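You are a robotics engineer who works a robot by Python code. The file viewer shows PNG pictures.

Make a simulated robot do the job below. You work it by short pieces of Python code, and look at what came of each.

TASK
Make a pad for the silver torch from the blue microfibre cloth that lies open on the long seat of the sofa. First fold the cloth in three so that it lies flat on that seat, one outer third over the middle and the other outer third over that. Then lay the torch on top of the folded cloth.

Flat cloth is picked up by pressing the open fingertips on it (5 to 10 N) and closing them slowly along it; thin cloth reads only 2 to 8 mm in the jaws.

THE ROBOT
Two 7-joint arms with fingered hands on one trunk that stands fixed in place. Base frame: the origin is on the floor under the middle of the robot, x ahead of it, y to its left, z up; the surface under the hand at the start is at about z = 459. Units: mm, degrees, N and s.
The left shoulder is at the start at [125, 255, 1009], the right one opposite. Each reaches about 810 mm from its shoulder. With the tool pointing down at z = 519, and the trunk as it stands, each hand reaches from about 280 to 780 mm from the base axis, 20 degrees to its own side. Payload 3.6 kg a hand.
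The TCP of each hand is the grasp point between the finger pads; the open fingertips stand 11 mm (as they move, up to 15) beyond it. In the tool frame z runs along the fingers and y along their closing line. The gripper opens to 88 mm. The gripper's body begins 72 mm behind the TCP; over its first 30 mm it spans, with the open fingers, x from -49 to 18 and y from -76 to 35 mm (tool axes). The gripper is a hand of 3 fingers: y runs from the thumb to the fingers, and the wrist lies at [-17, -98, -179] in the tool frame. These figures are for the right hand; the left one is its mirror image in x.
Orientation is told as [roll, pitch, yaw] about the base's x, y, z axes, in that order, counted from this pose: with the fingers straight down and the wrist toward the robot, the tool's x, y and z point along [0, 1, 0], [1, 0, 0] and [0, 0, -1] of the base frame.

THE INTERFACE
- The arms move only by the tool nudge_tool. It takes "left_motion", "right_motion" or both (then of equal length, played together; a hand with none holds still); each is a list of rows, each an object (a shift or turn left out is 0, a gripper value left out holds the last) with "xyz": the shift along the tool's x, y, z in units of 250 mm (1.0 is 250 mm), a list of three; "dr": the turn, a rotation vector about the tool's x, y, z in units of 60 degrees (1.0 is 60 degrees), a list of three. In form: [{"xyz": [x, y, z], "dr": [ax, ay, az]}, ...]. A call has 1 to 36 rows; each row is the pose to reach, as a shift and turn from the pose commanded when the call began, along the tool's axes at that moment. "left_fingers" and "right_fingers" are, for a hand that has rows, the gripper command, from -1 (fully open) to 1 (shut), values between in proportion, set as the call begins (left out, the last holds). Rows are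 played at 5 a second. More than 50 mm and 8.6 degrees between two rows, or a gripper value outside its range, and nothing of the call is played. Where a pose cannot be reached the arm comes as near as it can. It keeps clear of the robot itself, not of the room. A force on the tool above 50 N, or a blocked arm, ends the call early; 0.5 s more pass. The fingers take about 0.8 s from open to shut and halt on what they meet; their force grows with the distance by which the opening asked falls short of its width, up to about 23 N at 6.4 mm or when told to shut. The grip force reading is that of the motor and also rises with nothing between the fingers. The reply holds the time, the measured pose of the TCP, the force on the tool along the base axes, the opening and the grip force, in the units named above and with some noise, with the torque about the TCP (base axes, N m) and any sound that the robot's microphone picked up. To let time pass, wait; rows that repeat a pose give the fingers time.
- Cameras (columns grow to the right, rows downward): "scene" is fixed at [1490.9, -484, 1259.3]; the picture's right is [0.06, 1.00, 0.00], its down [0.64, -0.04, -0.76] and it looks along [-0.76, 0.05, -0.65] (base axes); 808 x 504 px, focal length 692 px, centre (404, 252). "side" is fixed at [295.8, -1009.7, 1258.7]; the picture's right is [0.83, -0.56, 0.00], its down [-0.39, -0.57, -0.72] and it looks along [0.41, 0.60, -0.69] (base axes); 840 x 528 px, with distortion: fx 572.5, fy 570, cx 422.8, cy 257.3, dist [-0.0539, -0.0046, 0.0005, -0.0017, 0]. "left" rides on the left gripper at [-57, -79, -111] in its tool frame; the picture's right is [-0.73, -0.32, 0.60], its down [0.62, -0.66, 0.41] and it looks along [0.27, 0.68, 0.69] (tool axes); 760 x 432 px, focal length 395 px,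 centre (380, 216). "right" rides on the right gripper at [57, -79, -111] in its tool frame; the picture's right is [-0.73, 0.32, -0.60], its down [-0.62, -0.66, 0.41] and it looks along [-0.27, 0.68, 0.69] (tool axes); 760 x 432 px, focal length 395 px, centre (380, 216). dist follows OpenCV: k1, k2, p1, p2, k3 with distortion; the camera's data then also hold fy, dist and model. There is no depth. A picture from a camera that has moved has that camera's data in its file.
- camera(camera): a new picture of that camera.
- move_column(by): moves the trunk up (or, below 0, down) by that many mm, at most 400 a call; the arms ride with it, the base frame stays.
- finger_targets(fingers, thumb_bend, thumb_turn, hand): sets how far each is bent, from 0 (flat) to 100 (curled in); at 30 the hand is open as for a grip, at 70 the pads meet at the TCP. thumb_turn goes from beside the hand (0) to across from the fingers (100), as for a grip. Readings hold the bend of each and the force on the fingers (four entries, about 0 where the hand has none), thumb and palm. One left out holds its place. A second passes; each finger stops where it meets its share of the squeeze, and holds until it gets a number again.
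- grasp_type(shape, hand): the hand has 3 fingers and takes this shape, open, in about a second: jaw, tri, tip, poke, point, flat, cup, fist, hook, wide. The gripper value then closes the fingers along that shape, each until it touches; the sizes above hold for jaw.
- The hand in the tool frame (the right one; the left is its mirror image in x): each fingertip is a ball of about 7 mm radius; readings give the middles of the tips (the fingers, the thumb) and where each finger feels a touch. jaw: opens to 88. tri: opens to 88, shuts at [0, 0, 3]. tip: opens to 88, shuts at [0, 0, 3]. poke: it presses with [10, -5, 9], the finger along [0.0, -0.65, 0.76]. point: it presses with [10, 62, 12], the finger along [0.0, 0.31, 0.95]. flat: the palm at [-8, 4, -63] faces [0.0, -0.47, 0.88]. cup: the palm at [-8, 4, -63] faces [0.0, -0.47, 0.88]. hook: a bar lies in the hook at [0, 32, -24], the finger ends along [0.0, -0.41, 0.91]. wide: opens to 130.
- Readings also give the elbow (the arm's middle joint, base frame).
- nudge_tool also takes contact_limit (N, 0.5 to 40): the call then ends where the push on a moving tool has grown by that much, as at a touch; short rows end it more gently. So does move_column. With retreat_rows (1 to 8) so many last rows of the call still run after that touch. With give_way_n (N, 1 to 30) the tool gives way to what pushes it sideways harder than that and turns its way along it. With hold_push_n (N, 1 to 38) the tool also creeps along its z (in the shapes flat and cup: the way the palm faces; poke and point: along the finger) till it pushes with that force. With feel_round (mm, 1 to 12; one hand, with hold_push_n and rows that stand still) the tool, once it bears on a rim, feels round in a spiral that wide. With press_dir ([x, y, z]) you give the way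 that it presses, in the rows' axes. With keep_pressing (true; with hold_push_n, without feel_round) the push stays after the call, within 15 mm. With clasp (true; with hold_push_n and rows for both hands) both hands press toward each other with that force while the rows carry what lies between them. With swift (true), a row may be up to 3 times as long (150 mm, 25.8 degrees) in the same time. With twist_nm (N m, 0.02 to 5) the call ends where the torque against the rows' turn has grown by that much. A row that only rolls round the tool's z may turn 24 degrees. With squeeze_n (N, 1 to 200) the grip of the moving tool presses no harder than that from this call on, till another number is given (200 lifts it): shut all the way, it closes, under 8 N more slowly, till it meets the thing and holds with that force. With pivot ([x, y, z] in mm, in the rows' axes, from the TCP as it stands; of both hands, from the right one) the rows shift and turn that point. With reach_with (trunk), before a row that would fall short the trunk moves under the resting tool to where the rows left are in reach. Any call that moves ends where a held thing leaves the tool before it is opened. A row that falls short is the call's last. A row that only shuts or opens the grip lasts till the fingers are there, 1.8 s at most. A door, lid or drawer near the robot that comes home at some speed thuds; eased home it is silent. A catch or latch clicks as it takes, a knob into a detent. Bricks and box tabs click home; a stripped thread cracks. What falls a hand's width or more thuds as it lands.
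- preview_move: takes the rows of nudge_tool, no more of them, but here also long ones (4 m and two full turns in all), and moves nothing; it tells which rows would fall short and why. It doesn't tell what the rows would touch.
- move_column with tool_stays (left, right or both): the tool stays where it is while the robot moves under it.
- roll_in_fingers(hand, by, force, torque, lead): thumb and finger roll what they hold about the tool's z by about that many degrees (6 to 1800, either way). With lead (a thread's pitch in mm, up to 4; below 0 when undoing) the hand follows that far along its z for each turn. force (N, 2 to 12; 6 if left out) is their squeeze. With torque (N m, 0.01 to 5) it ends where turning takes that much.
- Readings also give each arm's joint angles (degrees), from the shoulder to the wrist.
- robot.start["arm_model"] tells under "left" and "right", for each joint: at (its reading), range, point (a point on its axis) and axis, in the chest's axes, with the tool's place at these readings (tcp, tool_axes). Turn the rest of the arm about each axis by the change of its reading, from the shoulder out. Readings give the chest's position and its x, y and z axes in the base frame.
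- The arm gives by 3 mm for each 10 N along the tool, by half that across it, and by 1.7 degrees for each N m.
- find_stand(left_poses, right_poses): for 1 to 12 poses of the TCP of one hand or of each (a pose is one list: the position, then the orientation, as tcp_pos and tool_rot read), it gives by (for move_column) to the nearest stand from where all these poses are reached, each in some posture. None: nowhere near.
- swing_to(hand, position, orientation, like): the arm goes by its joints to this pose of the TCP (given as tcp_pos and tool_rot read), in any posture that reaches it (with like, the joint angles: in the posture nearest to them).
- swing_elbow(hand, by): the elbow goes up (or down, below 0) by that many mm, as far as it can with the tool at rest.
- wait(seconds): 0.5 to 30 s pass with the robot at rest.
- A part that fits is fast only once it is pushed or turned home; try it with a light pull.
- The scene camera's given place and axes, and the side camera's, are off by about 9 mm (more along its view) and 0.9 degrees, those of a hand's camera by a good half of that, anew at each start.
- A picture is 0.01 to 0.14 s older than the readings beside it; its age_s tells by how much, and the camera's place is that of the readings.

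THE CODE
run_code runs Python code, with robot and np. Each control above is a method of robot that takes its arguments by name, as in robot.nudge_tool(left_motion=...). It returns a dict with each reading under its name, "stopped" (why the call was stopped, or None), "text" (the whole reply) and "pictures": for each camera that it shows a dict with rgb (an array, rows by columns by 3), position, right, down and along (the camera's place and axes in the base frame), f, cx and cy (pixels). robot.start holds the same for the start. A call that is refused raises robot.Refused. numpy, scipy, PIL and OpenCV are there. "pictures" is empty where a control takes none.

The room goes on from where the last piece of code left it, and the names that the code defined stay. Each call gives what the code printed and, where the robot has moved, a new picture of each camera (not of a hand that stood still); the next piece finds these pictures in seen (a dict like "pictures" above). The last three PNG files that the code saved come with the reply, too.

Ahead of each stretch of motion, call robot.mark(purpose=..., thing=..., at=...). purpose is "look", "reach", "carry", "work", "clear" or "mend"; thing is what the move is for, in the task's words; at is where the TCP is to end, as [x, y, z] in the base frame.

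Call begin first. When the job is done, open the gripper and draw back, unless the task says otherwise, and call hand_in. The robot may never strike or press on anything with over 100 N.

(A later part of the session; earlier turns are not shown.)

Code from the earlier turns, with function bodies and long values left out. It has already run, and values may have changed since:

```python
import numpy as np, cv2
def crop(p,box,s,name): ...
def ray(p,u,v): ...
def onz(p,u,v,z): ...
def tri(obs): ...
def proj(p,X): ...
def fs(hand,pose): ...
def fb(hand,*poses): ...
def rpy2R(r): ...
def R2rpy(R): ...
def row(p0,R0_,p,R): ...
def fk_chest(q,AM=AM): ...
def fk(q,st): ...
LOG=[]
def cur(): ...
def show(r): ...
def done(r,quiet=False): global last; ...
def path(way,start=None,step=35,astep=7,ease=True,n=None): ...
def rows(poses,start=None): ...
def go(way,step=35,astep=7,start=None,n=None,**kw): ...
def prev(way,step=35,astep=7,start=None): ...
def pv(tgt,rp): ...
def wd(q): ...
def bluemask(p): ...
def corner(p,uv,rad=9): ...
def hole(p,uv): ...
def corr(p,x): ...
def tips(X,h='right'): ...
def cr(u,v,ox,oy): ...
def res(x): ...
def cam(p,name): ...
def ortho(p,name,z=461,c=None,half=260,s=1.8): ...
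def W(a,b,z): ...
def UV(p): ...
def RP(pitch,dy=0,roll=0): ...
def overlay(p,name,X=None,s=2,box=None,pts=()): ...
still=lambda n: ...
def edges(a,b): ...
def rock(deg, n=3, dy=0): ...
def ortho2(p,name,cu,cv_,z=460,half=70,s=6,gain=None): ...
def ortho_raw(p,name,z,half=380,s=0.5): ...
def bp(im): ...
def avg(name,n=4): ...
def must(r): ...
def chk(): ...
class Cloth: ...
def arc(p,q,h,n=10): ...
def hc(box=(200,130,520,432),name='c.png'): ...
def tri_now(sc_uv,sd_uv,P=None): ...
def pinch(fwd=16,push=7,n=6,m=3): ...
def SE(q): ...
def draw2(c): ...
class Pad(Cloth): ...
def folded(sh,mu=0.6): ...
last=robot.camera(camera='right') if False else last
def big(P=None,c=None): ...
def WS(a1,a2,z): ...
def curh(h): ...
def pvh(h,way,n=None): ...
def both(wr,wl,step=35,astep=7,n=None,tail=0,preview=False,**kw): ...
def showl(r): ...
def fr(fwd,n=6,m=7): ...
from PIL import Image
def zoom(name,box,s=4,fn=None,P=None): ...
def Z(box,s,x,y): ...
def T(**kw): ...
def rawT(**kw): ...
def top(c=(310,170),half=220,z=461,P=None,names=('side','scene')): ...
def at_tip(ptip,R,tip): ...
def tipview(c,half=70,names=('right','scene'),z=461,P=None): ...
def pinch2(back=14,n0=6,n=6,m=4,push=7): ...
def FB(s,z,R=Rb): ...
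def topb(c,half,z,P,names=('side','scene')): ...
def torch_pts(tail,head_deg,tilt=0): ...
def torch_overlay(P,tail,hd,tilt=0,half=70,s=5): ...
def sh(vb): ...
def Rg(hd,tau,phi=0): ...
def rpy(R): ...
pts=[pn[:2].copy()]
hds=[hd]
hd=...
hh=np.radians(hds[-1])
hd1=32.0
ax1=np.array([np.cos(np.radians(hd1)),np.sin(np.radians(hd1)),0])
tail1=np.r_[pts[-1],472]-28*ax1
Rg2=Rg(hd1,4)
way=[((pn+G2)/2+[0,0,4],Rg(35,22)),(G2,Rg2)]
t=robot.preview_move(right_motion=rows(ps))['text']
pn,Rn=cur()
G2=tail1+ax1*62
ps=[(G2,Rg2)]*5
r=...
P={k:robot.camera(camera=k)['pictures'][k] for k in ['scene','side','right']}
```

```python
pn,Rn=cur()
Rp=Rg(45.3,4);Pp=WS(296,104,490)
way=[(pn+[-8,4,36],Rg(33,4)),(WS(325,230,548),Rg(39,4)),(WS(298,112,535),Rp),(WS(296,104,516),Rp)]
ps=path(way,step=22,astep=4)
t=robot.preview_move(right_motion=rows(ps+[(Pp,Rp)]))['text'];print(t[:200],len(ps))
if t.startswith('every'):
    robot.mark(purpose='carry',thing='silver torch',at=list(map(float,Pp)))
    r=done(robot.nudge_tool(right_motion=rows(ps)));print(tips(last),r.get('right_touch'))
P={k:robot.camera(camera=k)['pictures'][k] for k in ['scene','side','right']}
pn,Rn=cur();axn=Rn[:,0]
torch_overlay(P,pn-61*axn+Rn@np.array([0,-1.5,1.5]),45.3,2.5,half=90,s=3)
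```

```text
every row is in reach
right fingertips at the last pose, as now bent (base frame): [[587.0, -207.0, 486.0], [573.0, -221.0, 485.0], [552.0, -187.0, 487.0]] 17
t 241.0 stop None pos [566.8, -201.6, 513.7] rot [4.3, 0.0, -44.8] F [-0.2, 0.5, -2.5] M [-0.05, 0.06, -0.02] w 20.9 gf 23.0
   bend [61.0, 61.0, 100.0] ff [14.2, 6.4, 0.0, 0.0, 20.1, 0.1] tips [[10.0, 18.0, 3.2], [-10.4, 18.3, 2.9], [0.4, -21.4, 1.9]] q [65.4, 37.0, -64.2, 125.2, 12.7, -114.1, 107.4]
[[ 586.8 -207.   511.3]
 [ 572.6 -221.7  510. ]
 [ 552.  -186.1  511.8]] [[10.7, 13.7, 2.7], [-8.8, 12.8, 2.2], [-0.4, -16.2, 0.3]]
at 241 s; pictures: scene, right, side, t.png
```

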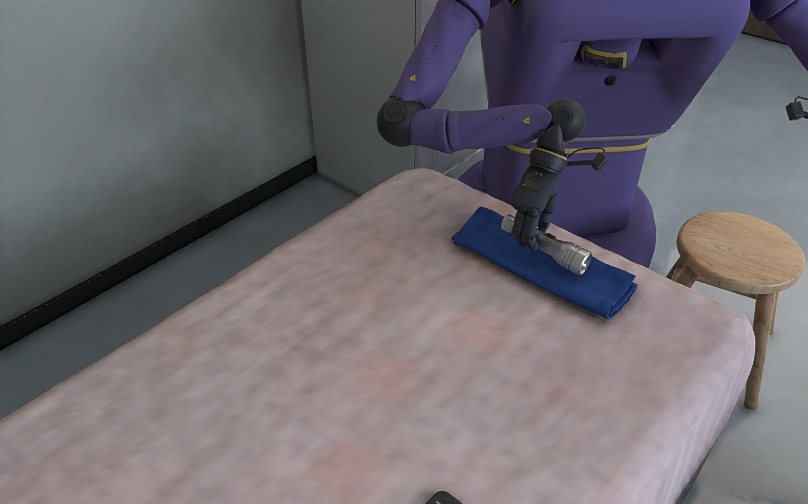

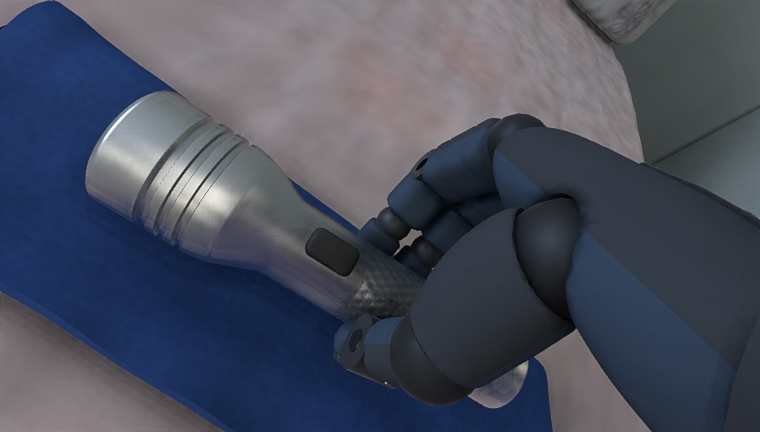

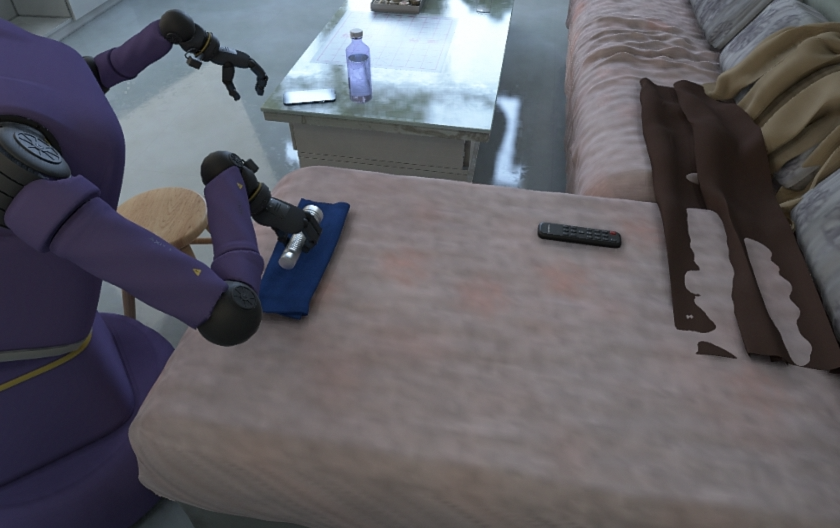

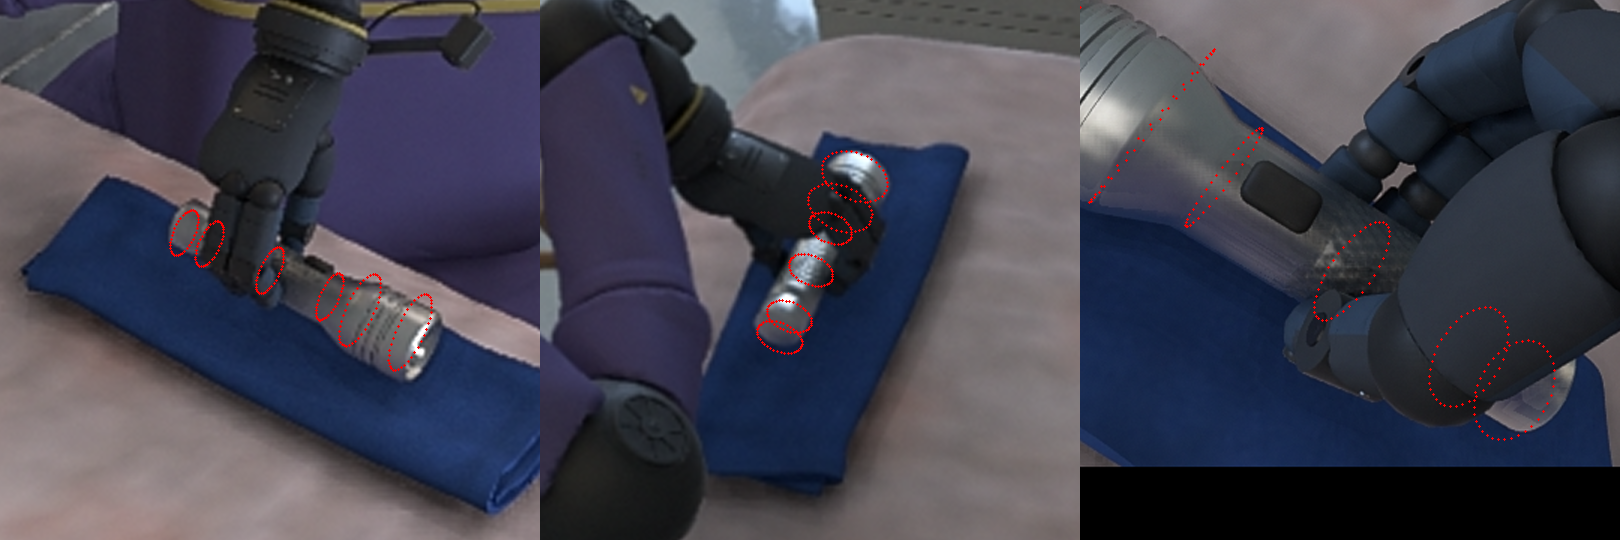

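```python
Rp=Rg(45.3,8)
way=[(WS(296,104,497),Rp),(WS(296,104,489),Rp)]
ps=path(way,step=6,astep=2);ps+=[ps[-1]]*2
r=done(robot.nudge_tool(right_motion=rows(ps)));print(tips(last),r.get('right_touch'))
P={k:robot.camera(camera=k)['pictures'][k] for k in ['scene','side','right']}
pn,Rn=cur();ax2=np.array([np.cos(np.radians(45.3)),np.sin(np.radians(45.3)),0])
torch_overlay(P,np.r_[(pn-61*ax2)[:2],484],45.3,2.5,half=90,s=3)
```

```text
t 242.9 stop None pos [565.7, -205.1, 491.7] rot [8.1, -0.3, -44.8] F [0.1, -0.6, -0.8] M [0.02, 0.0, 0.0] w 20.9 gf 23.6
   bend [61.0, 60.0, 100.0] ff [14.7, 5.8, 0.0, 0.0, 19.8, 0.0] tips [[10.0, 18.0, 3.2], [-10.4, 18.3, 2.9], [1.1, -21.1, 1.9]] q [61.6, 39.1, -64.9, 124.5, 8.5, -107.2, 110.0]
[[ 585.8 -210.4  490. ]
 [ 571.7 -225.   487.5]
 [ 551.7 -189.3  489.9]] [[10.3, 13.7, 1.8], [-9.0, 13.3, 1.7], [0.9, -16.1, 1.7]]
at 243 s; pictures: scene, right, side, t.png
```

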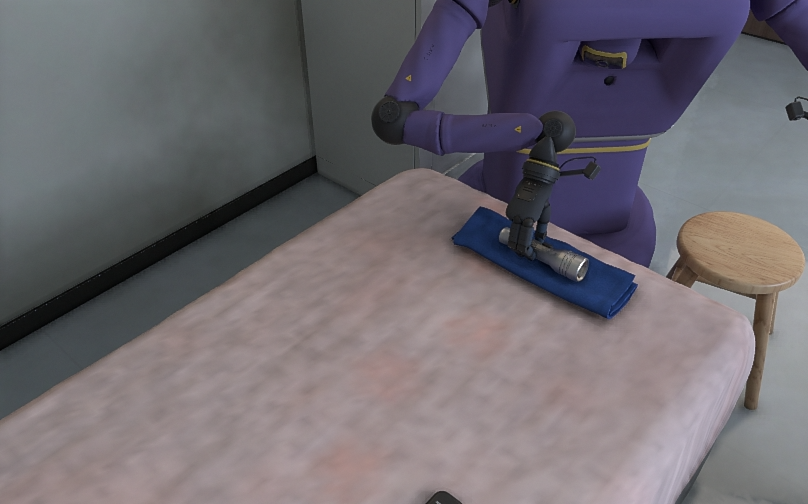

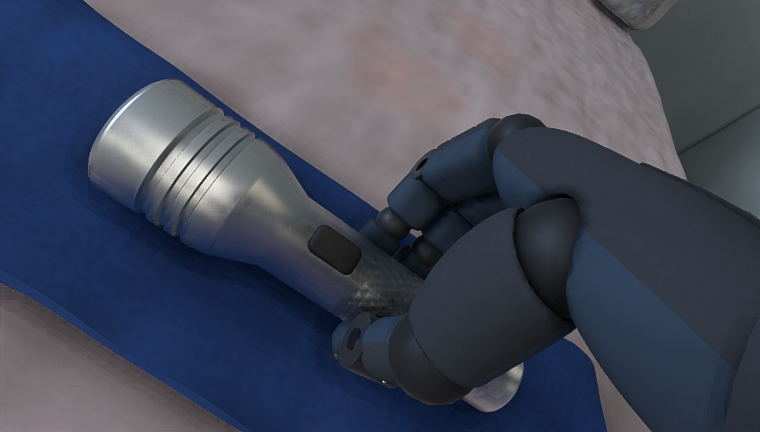

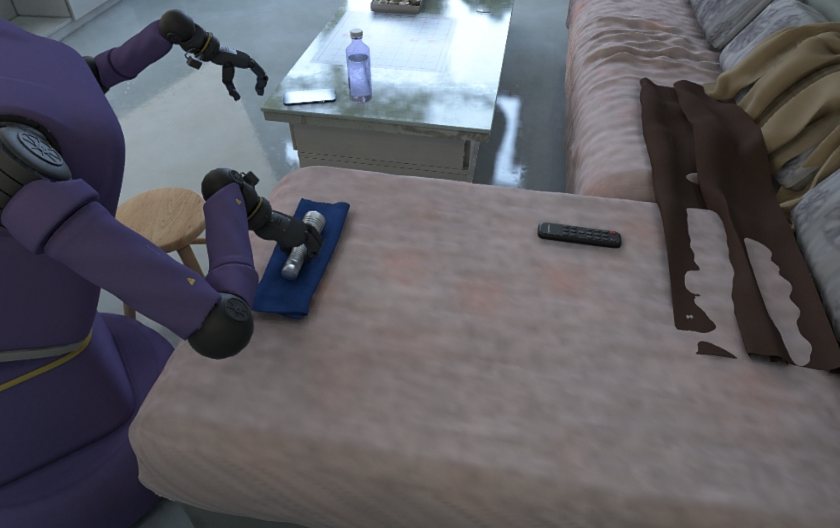

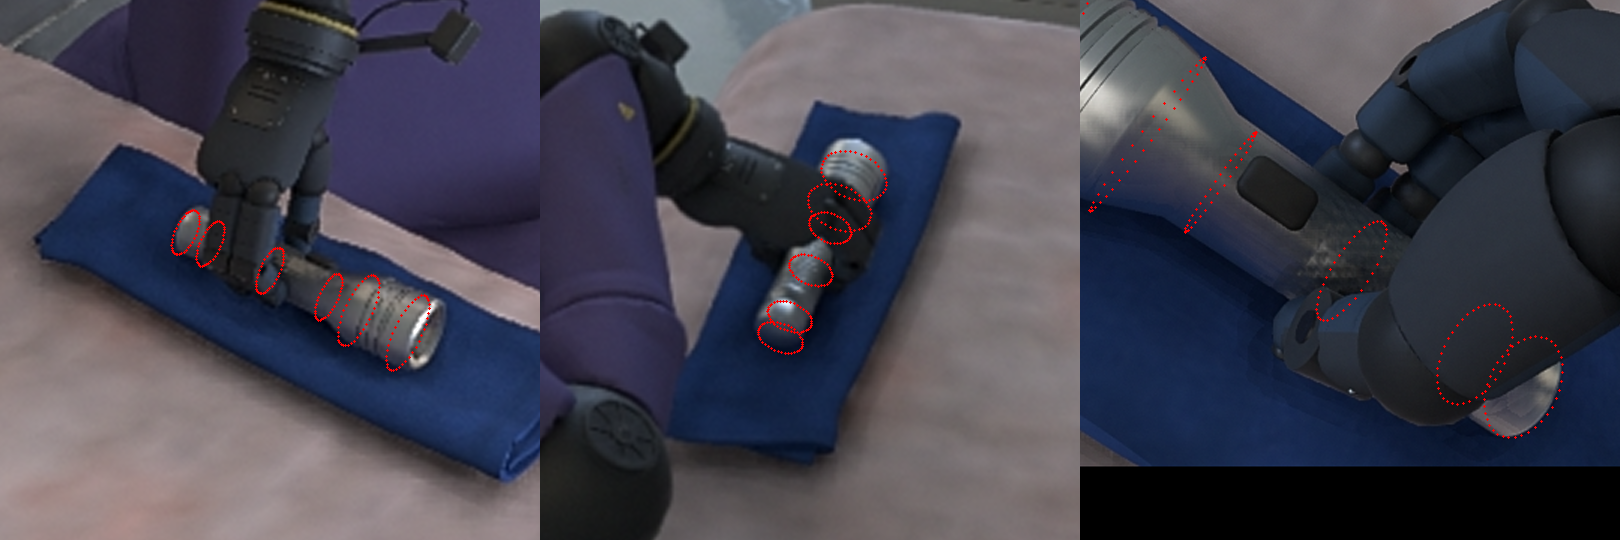

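```python
Rn=cur()[1]
r=done(robot.nudge_tool(right_motion=[sh([0,0,-1.2]),sh([0,0,-2]),sh([0,0,-2])]))
robot.mark(purpose='clear',thing='silver torch',at=list(map(float,WS(296,104,560))))
r=done(robot.nudge_tool(right_motion=still(3),right_fingers=0.33));print(tips(last),r.get('right_touch'))
P={k:robot.camera(camera=k)['pictures'][k] for k in ['scene','side','right']}
torch_overlay(P,np.r_[(pn-61*ax2)[:2],484],45.3,2.5,half=90,s=3)
```

```text
t 243.6 stop None pos [564.7, -204.0, 489.1] rot [8.1, -0.3, -44.8] F [0.2, 0.3, 0.3] M [0.04, -0.03, 0.0] w 20.9 gf 22.5
   bend [61.0, 60.0, 100.0] ff [14.7, 5.8, 0.0, 0.0, 19.8, 0.0] tips [[10.5, 17.0, 2.9], [-9.4, 16.6, 3.3], [1.1, -21.1, 1.9]] q [61.5, 39.1, -65.0, 124.4, 8.3, -107.0, 110.1]
t 245.2 stop None pos [565.8, -204.4, 488.1] rot [8.1, -0.2, -44.8] F [-0.1, -0.9, 0.1] M [0.01, 0.03, -0.02] w 43.0 gf 0.0
   bend [50.0, 51.0, 100.0] ff [0.0, 0.1, 0.0, 0.0, 0.0, 0.0] tips [[10.1, 29.2, 2.9], [-9.8, 29.2, 3.0], [0.5, -31.0, 1.2]] q [61.4, 39.1, -65.1, 124.4, 8.3, -107.0, 110.2]
[[ 593.9 -217.6  486.8]
 [ 580.  -231.6  483.9]
 [ 544.3 -182.1  486.9]] None
at 245 s; pictures: scene, right, side, t.png
```

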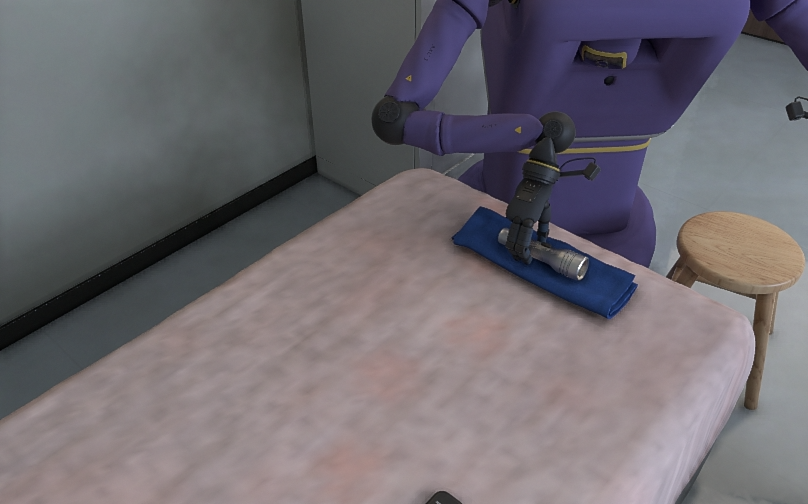

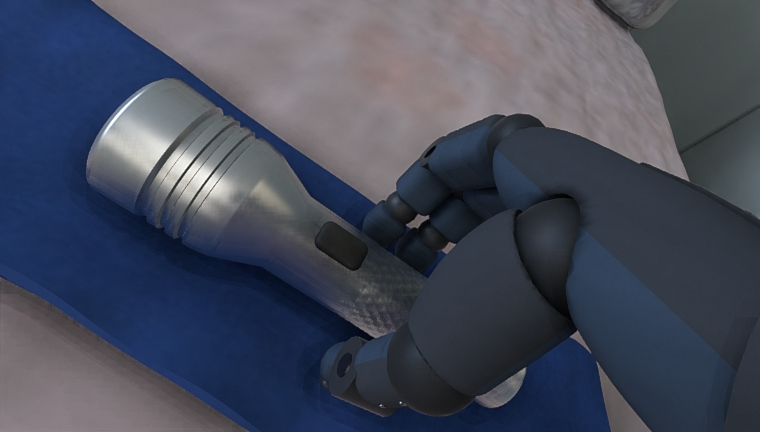

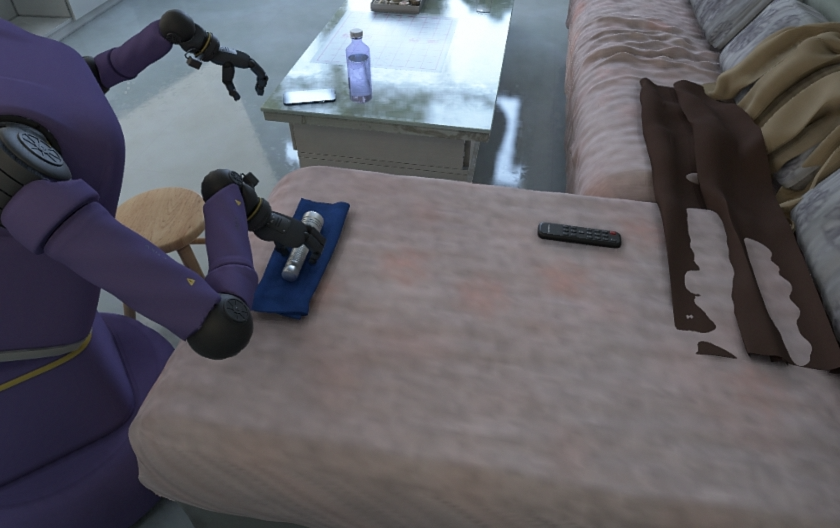

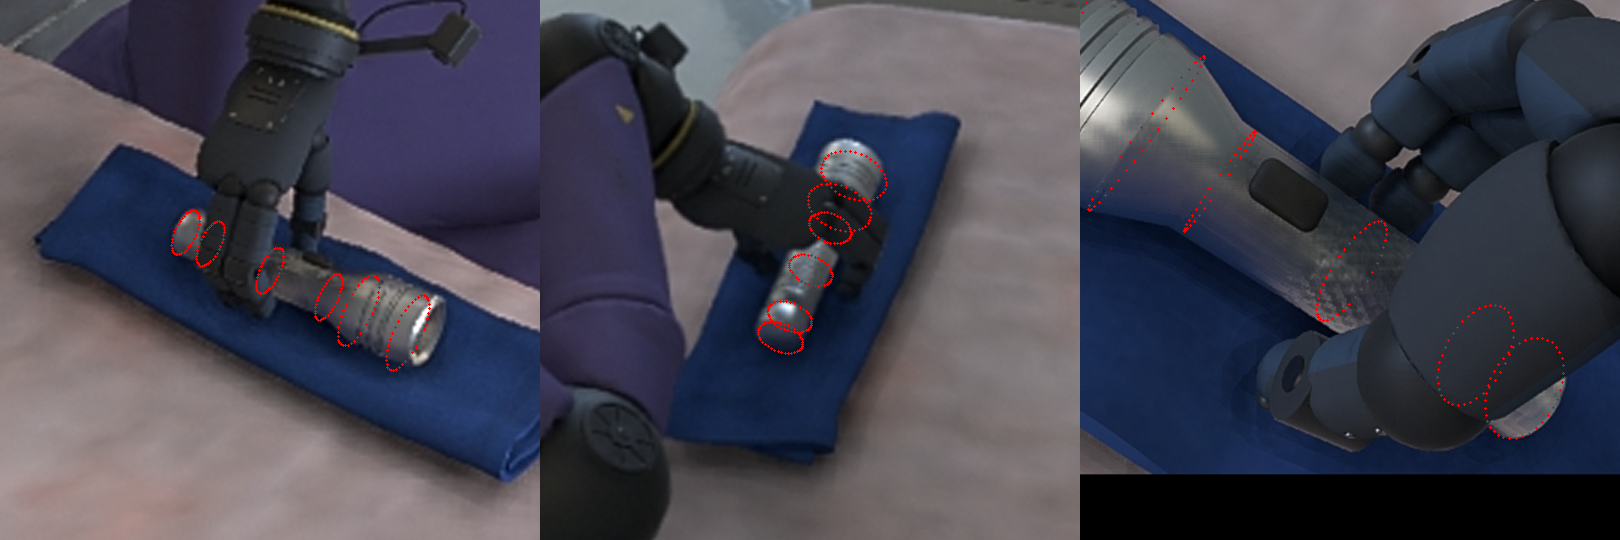

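```python
pn,Rn=cur()
way=[(pn+[0,0,42],rpy2R([7,-5,-44])),(pn+[0,-50,110],rpy2R([3,-16,-38])),(np.array([540,-430,660.]),rpy2R([0,-22,-30]))]
ps=path(way,step=28,astep=5)
t=robot.preview_move(right_motion=rows(ps))['text'];print(t[:300],len(ps))
if t.startswith('every'):
    robot.mark(purpose='clear',thing='silver torch',at=list(map(float,way[-1][0])))
    r=done(robot.nudge_tool(right_motion=rows(ps),right_fingers=0.1))
    P=top(z=478);zoom('scene',(400,170,650,360),5,P=P)
```

```text
right hand would fall short: row 9, 10, 11, 12, 13, 14 (row 9: joint 4 at its end (1 is at the shoulder); short by 18.0 mm and 1.0 degrees; the last pose is in reach with the trunk moved by 50.0 mm; with reach_with the robot looks for a place from which the rows are in reach)
right fingertips at the 14
at 245 s; pictures: scene, side
```

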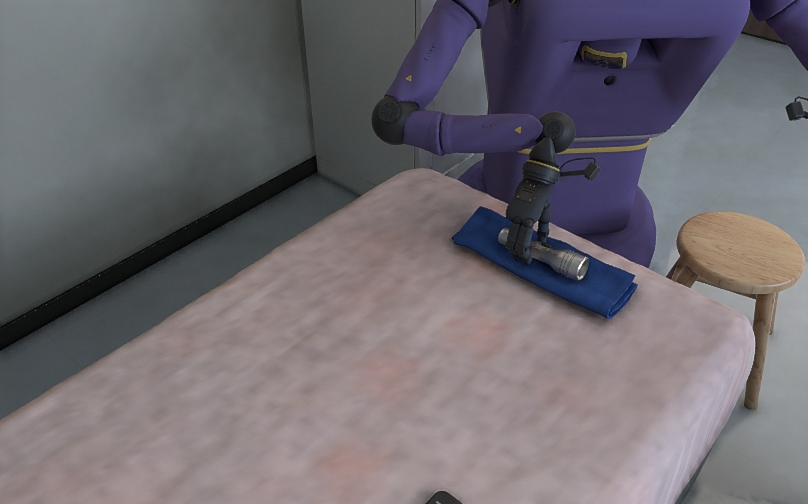

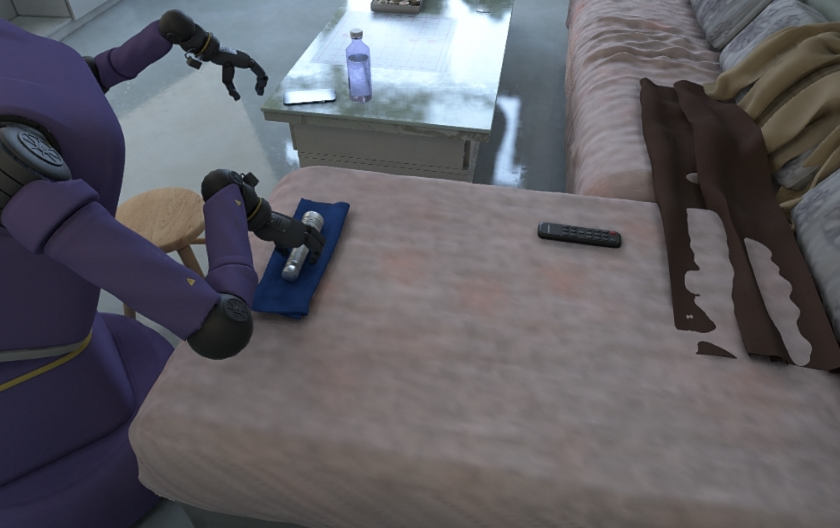

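```python
robot.mark(purpose='clear',thing='silver torch',at=[500.,-350.,670.])
r=done(robot.move_column(by=156))
if not r['stopped']:
    wr=[(np.array([500,-350,670.]),rpy2R([0,-10,-25]))];wl=[(np.array([560,290,740.]),rpy2R([0,-10,0]))]
    sr,sl=curh('right'),curh('left');pr,pl_=path(wr,sr,n=8),path(wl,sl,n=8)
    t=robot.preview_move(right_motion=rows(pr,sr),left_motion=rows(pl_,sl))['text'];print(t[:300])
    if t.startswith('every'):
        r=done(robot.nudge_tool(right_motion=rows(pr,sr),left_motion=rows(pl_,sl),right_fingers=-0.35,left_fingers=-1));showl(r)
P=top(z=478);zoom('scene',(400,170,650,360),5,P=P)
```

```text
t 247.7 stop None pos [566.2, -203.5, 643.2] rot [7.9, 0.1, -44.6] F [0.0, 0.4, 0.1] M [-0.04, 0.01, 0.01] w 43.1 gf 0.1
   bend [50.0, 51.0, 100.0] ff [0.0, 0.0, 0.0, 0.0, 0.1, 0.0] tips [[10.1, 29.2, 2.9], [-9.8, 29.2, 3.0], [0.5, -31.0, 1.2]] q [33.9, 16.2, -32.1, 108.4, -11.1, -98.8, 75.5]
every row is in reach
left fingertips at the last pose, as now bent (base frame): [[587.0, 280.0, 743.0], [587.0, 300.0, 744.0], [535.0, 290.0, 734.0]]
right fingertips at the last pose, as now bent (base frame): [[530.0, -354.0, 672.0], [521.0, -372.0, 672.0], [472.0, -338.0, 663.0]]
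t 250.4 stop None pos [501.8, -350.4, 670.8] rot [0.2, -10.2, -24.9] F [0.6, 0.8, 0.1] M [0.03, -0.02, -0.02] w 81.5 gf 0.0
   bend [30.0, 36.0, 98.0] ff [0.1, 0.0, 0.1, 0.1, 0.0, 0.0] tips [[10.2, 51.6, 3.7], [-9.7, 51.8, 4.4], [-0.2, -50.7, 1.1]] q [13.3, 47.9, -18.4, 128.6, 2.3, -80.0, 64.3]
 L pos [561.5, 290.3, 740.3] [0.4, -10.1, 0.0] F [0.2, -0.5, -1.0] w 81.7 gf 0.0 ff [0.1, 0.0, 0.1, 0.1, 0.0, 0.0] tips [[-10.0, 50.9, 3.3], [9.8, 51.1, 3.3], [0.3, -52.1, 1.1]] q [30.4, 42.6, -17.5, 125.3, 22.6, -78.3, 35.5] el [209.1, 459.2, 788.1]
 R tips [[-156.0, -2.0, 676.0], [-154.0, -22.0, 676.0], [-256.0, -19.0, 661.0]]  L tips [[-411.0, 591.0, 746.0], [-420.0, 609.0, 746.0], [-505.0, 552.0, 730.0]]
at 251 s; pictures: scene, right, left, side, a.png, b.png, scene_z.png
```

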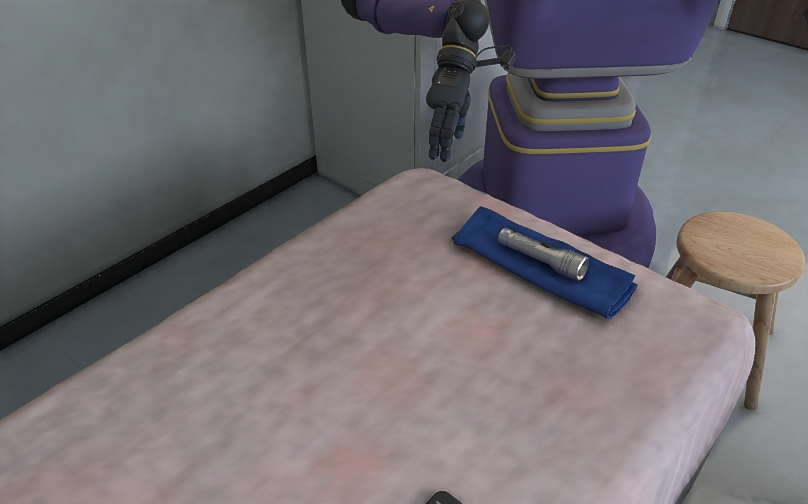

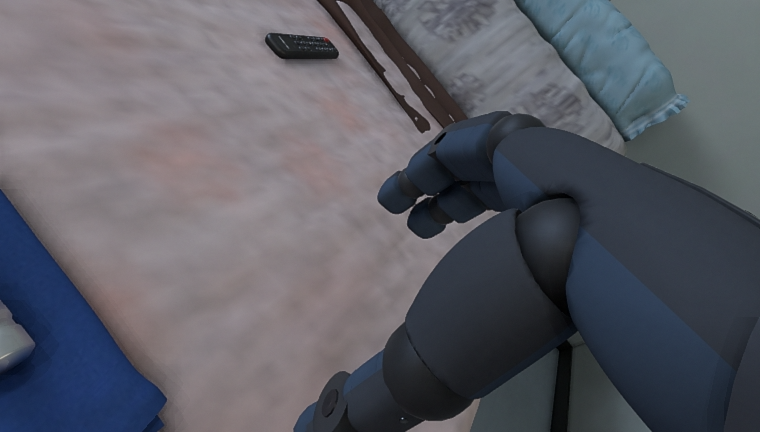

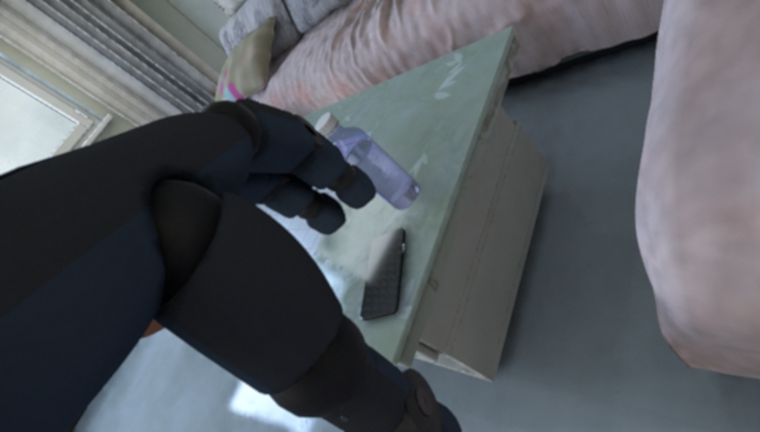

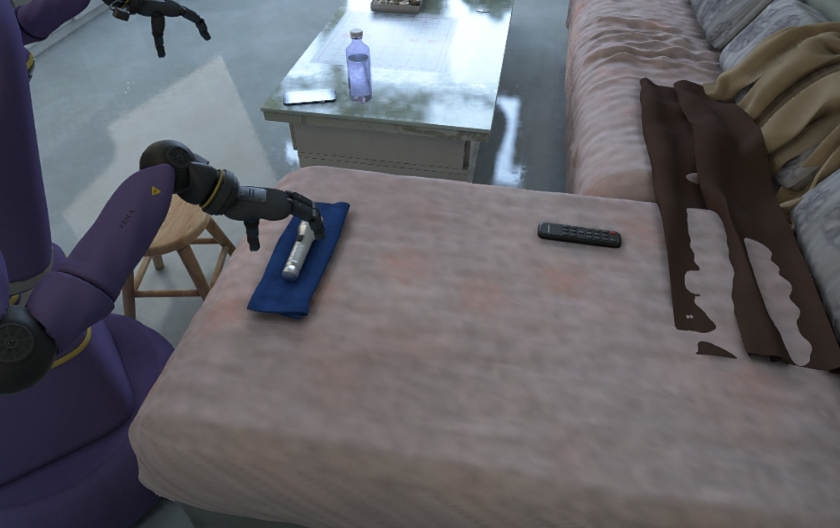

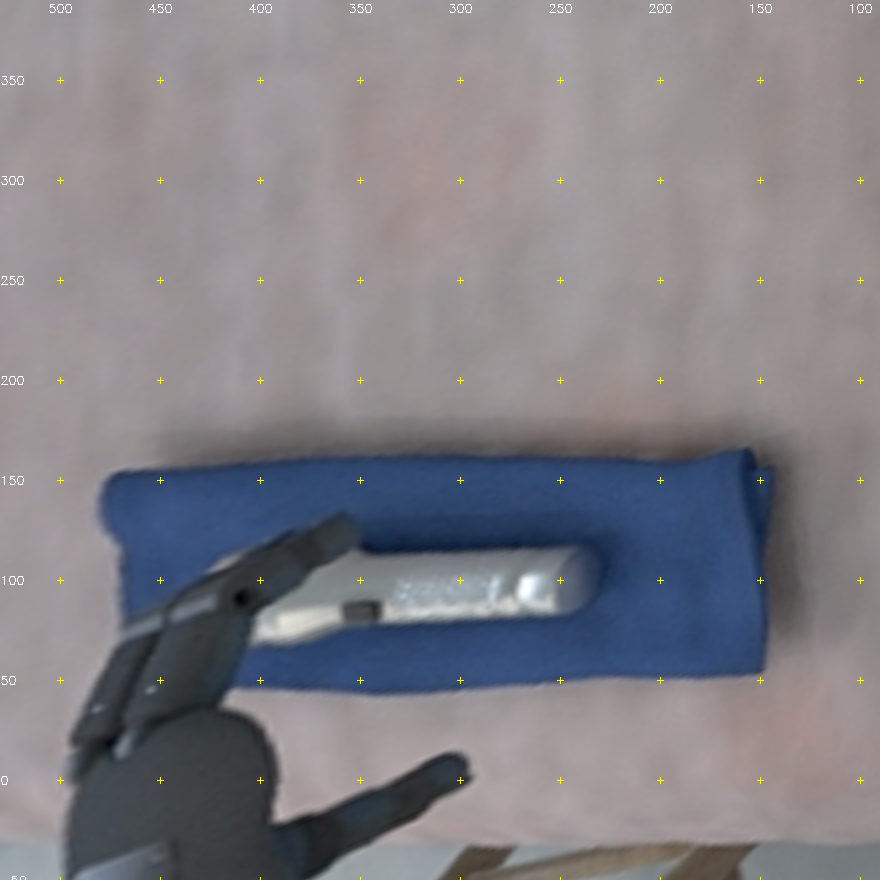

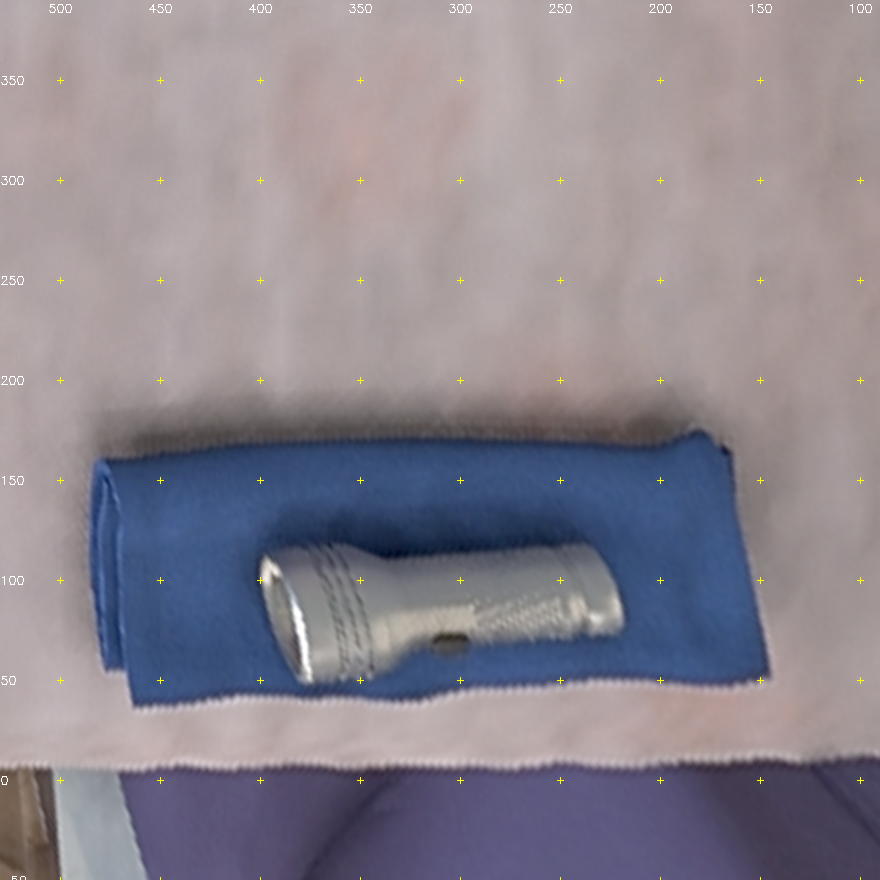

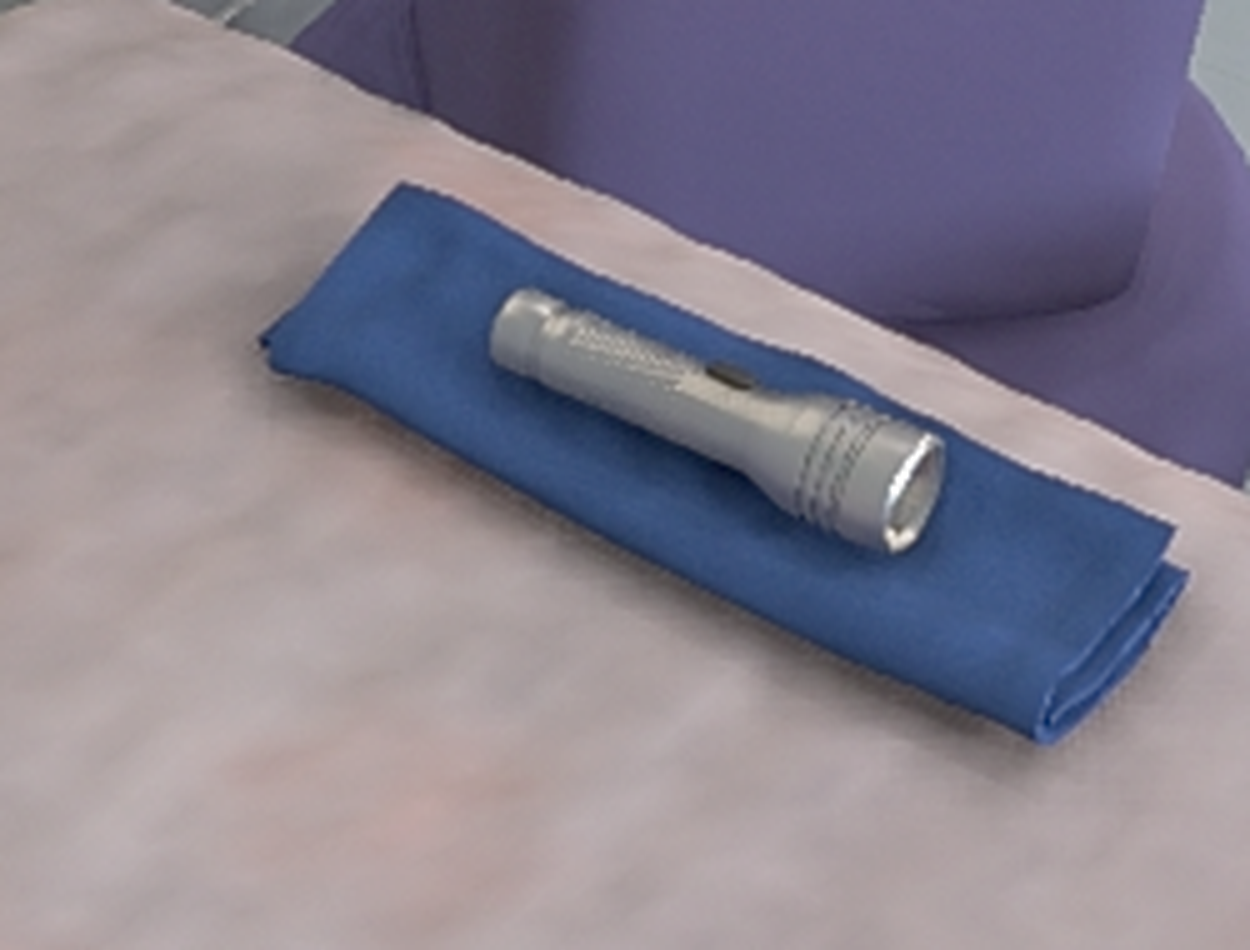

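```python
A0=robot.camera(camera='scene')['pictures']['scene']['rgb'].astype(float)
w=robot.wait(seconds=2)
P={k:robot.camera(camera=k)['pictures'][k] for k in ['scene','side']}
g0=cv2.cvtColor(A0.astype(np.uint8),cv2.COLOR_RGB2GRAY)[215:295,490:600].astype(np.float32);g1=cv2.cvtColor(P['scene']['rgb'],cv2.COLOR_RGB2GRAY)[215:295,490:600].astype(np.float32)
print('shift px',cv2.phaseCorrelate(g0,g1),np.abs(g0-g1).mean())
S=robot.start['pictures']
Image.fromarray(np.vstack([S['side']['rgb'],P['side']['rgb']])).save('a.png')
Image.fromarray(np.vstack([S['scene']['rgb'],P['scene']['rgb']])).save('b.png')
print([ (r_['time'],[l for l in r_['text'].split('\n') if 'sound' in l or 'heard' in l]) for r_ in LOG if 'sound' in r_['text'] or 'heard' in r_['text']])
```

```text
shift px ((0.009219284998742694, -0.006332129289255306), 0.9963123988111814) 0.8347727
[]
at 255 s; pictures: scene, side, a.png, b.png
```

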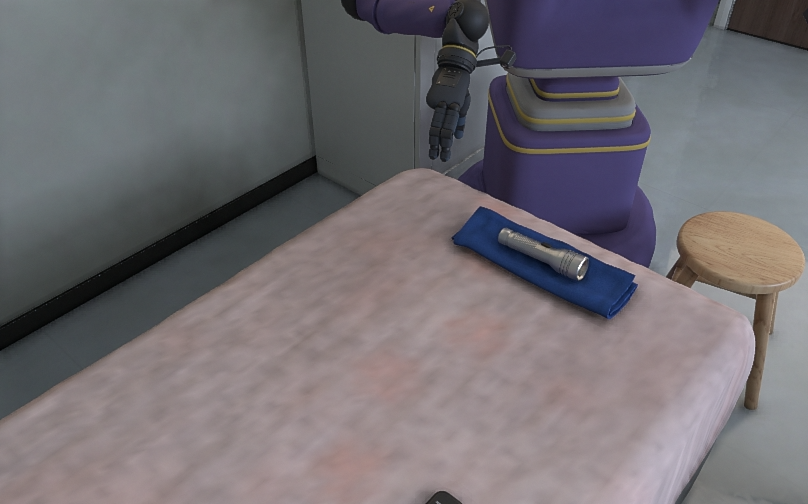

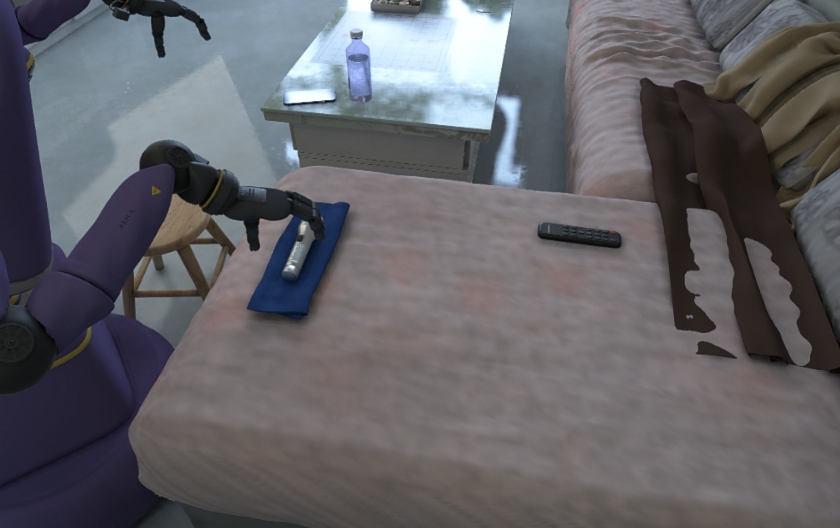

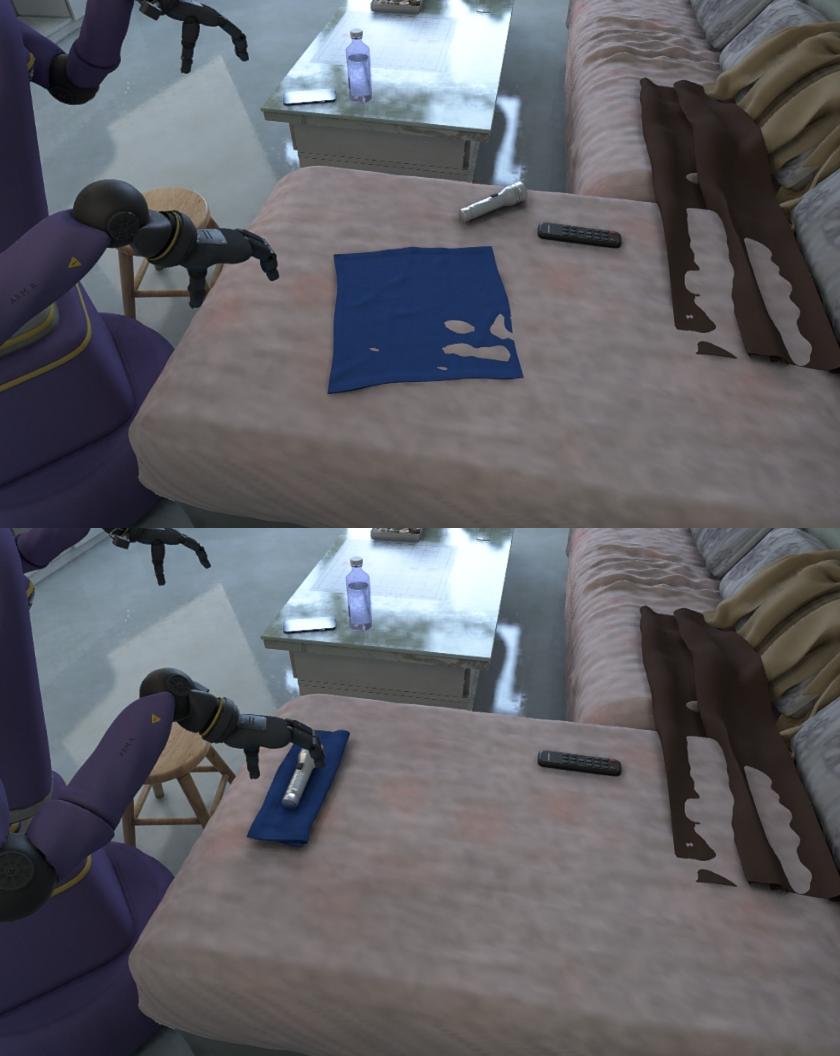

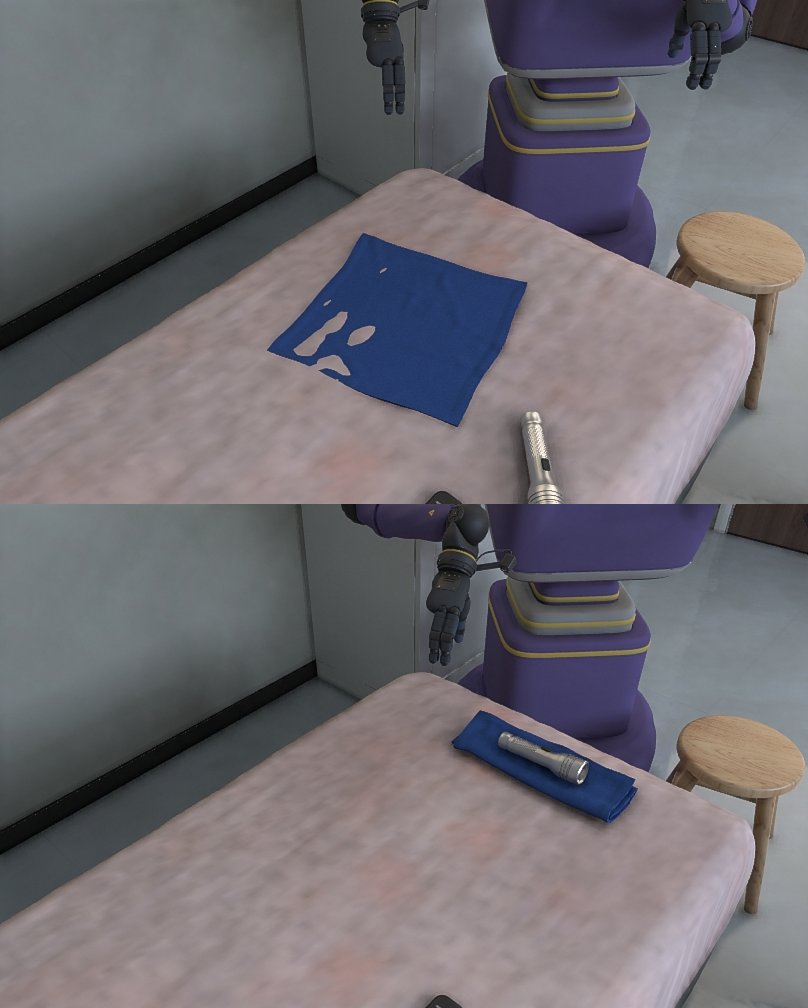

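Request:
hand_in()

```text
Handed in.
```

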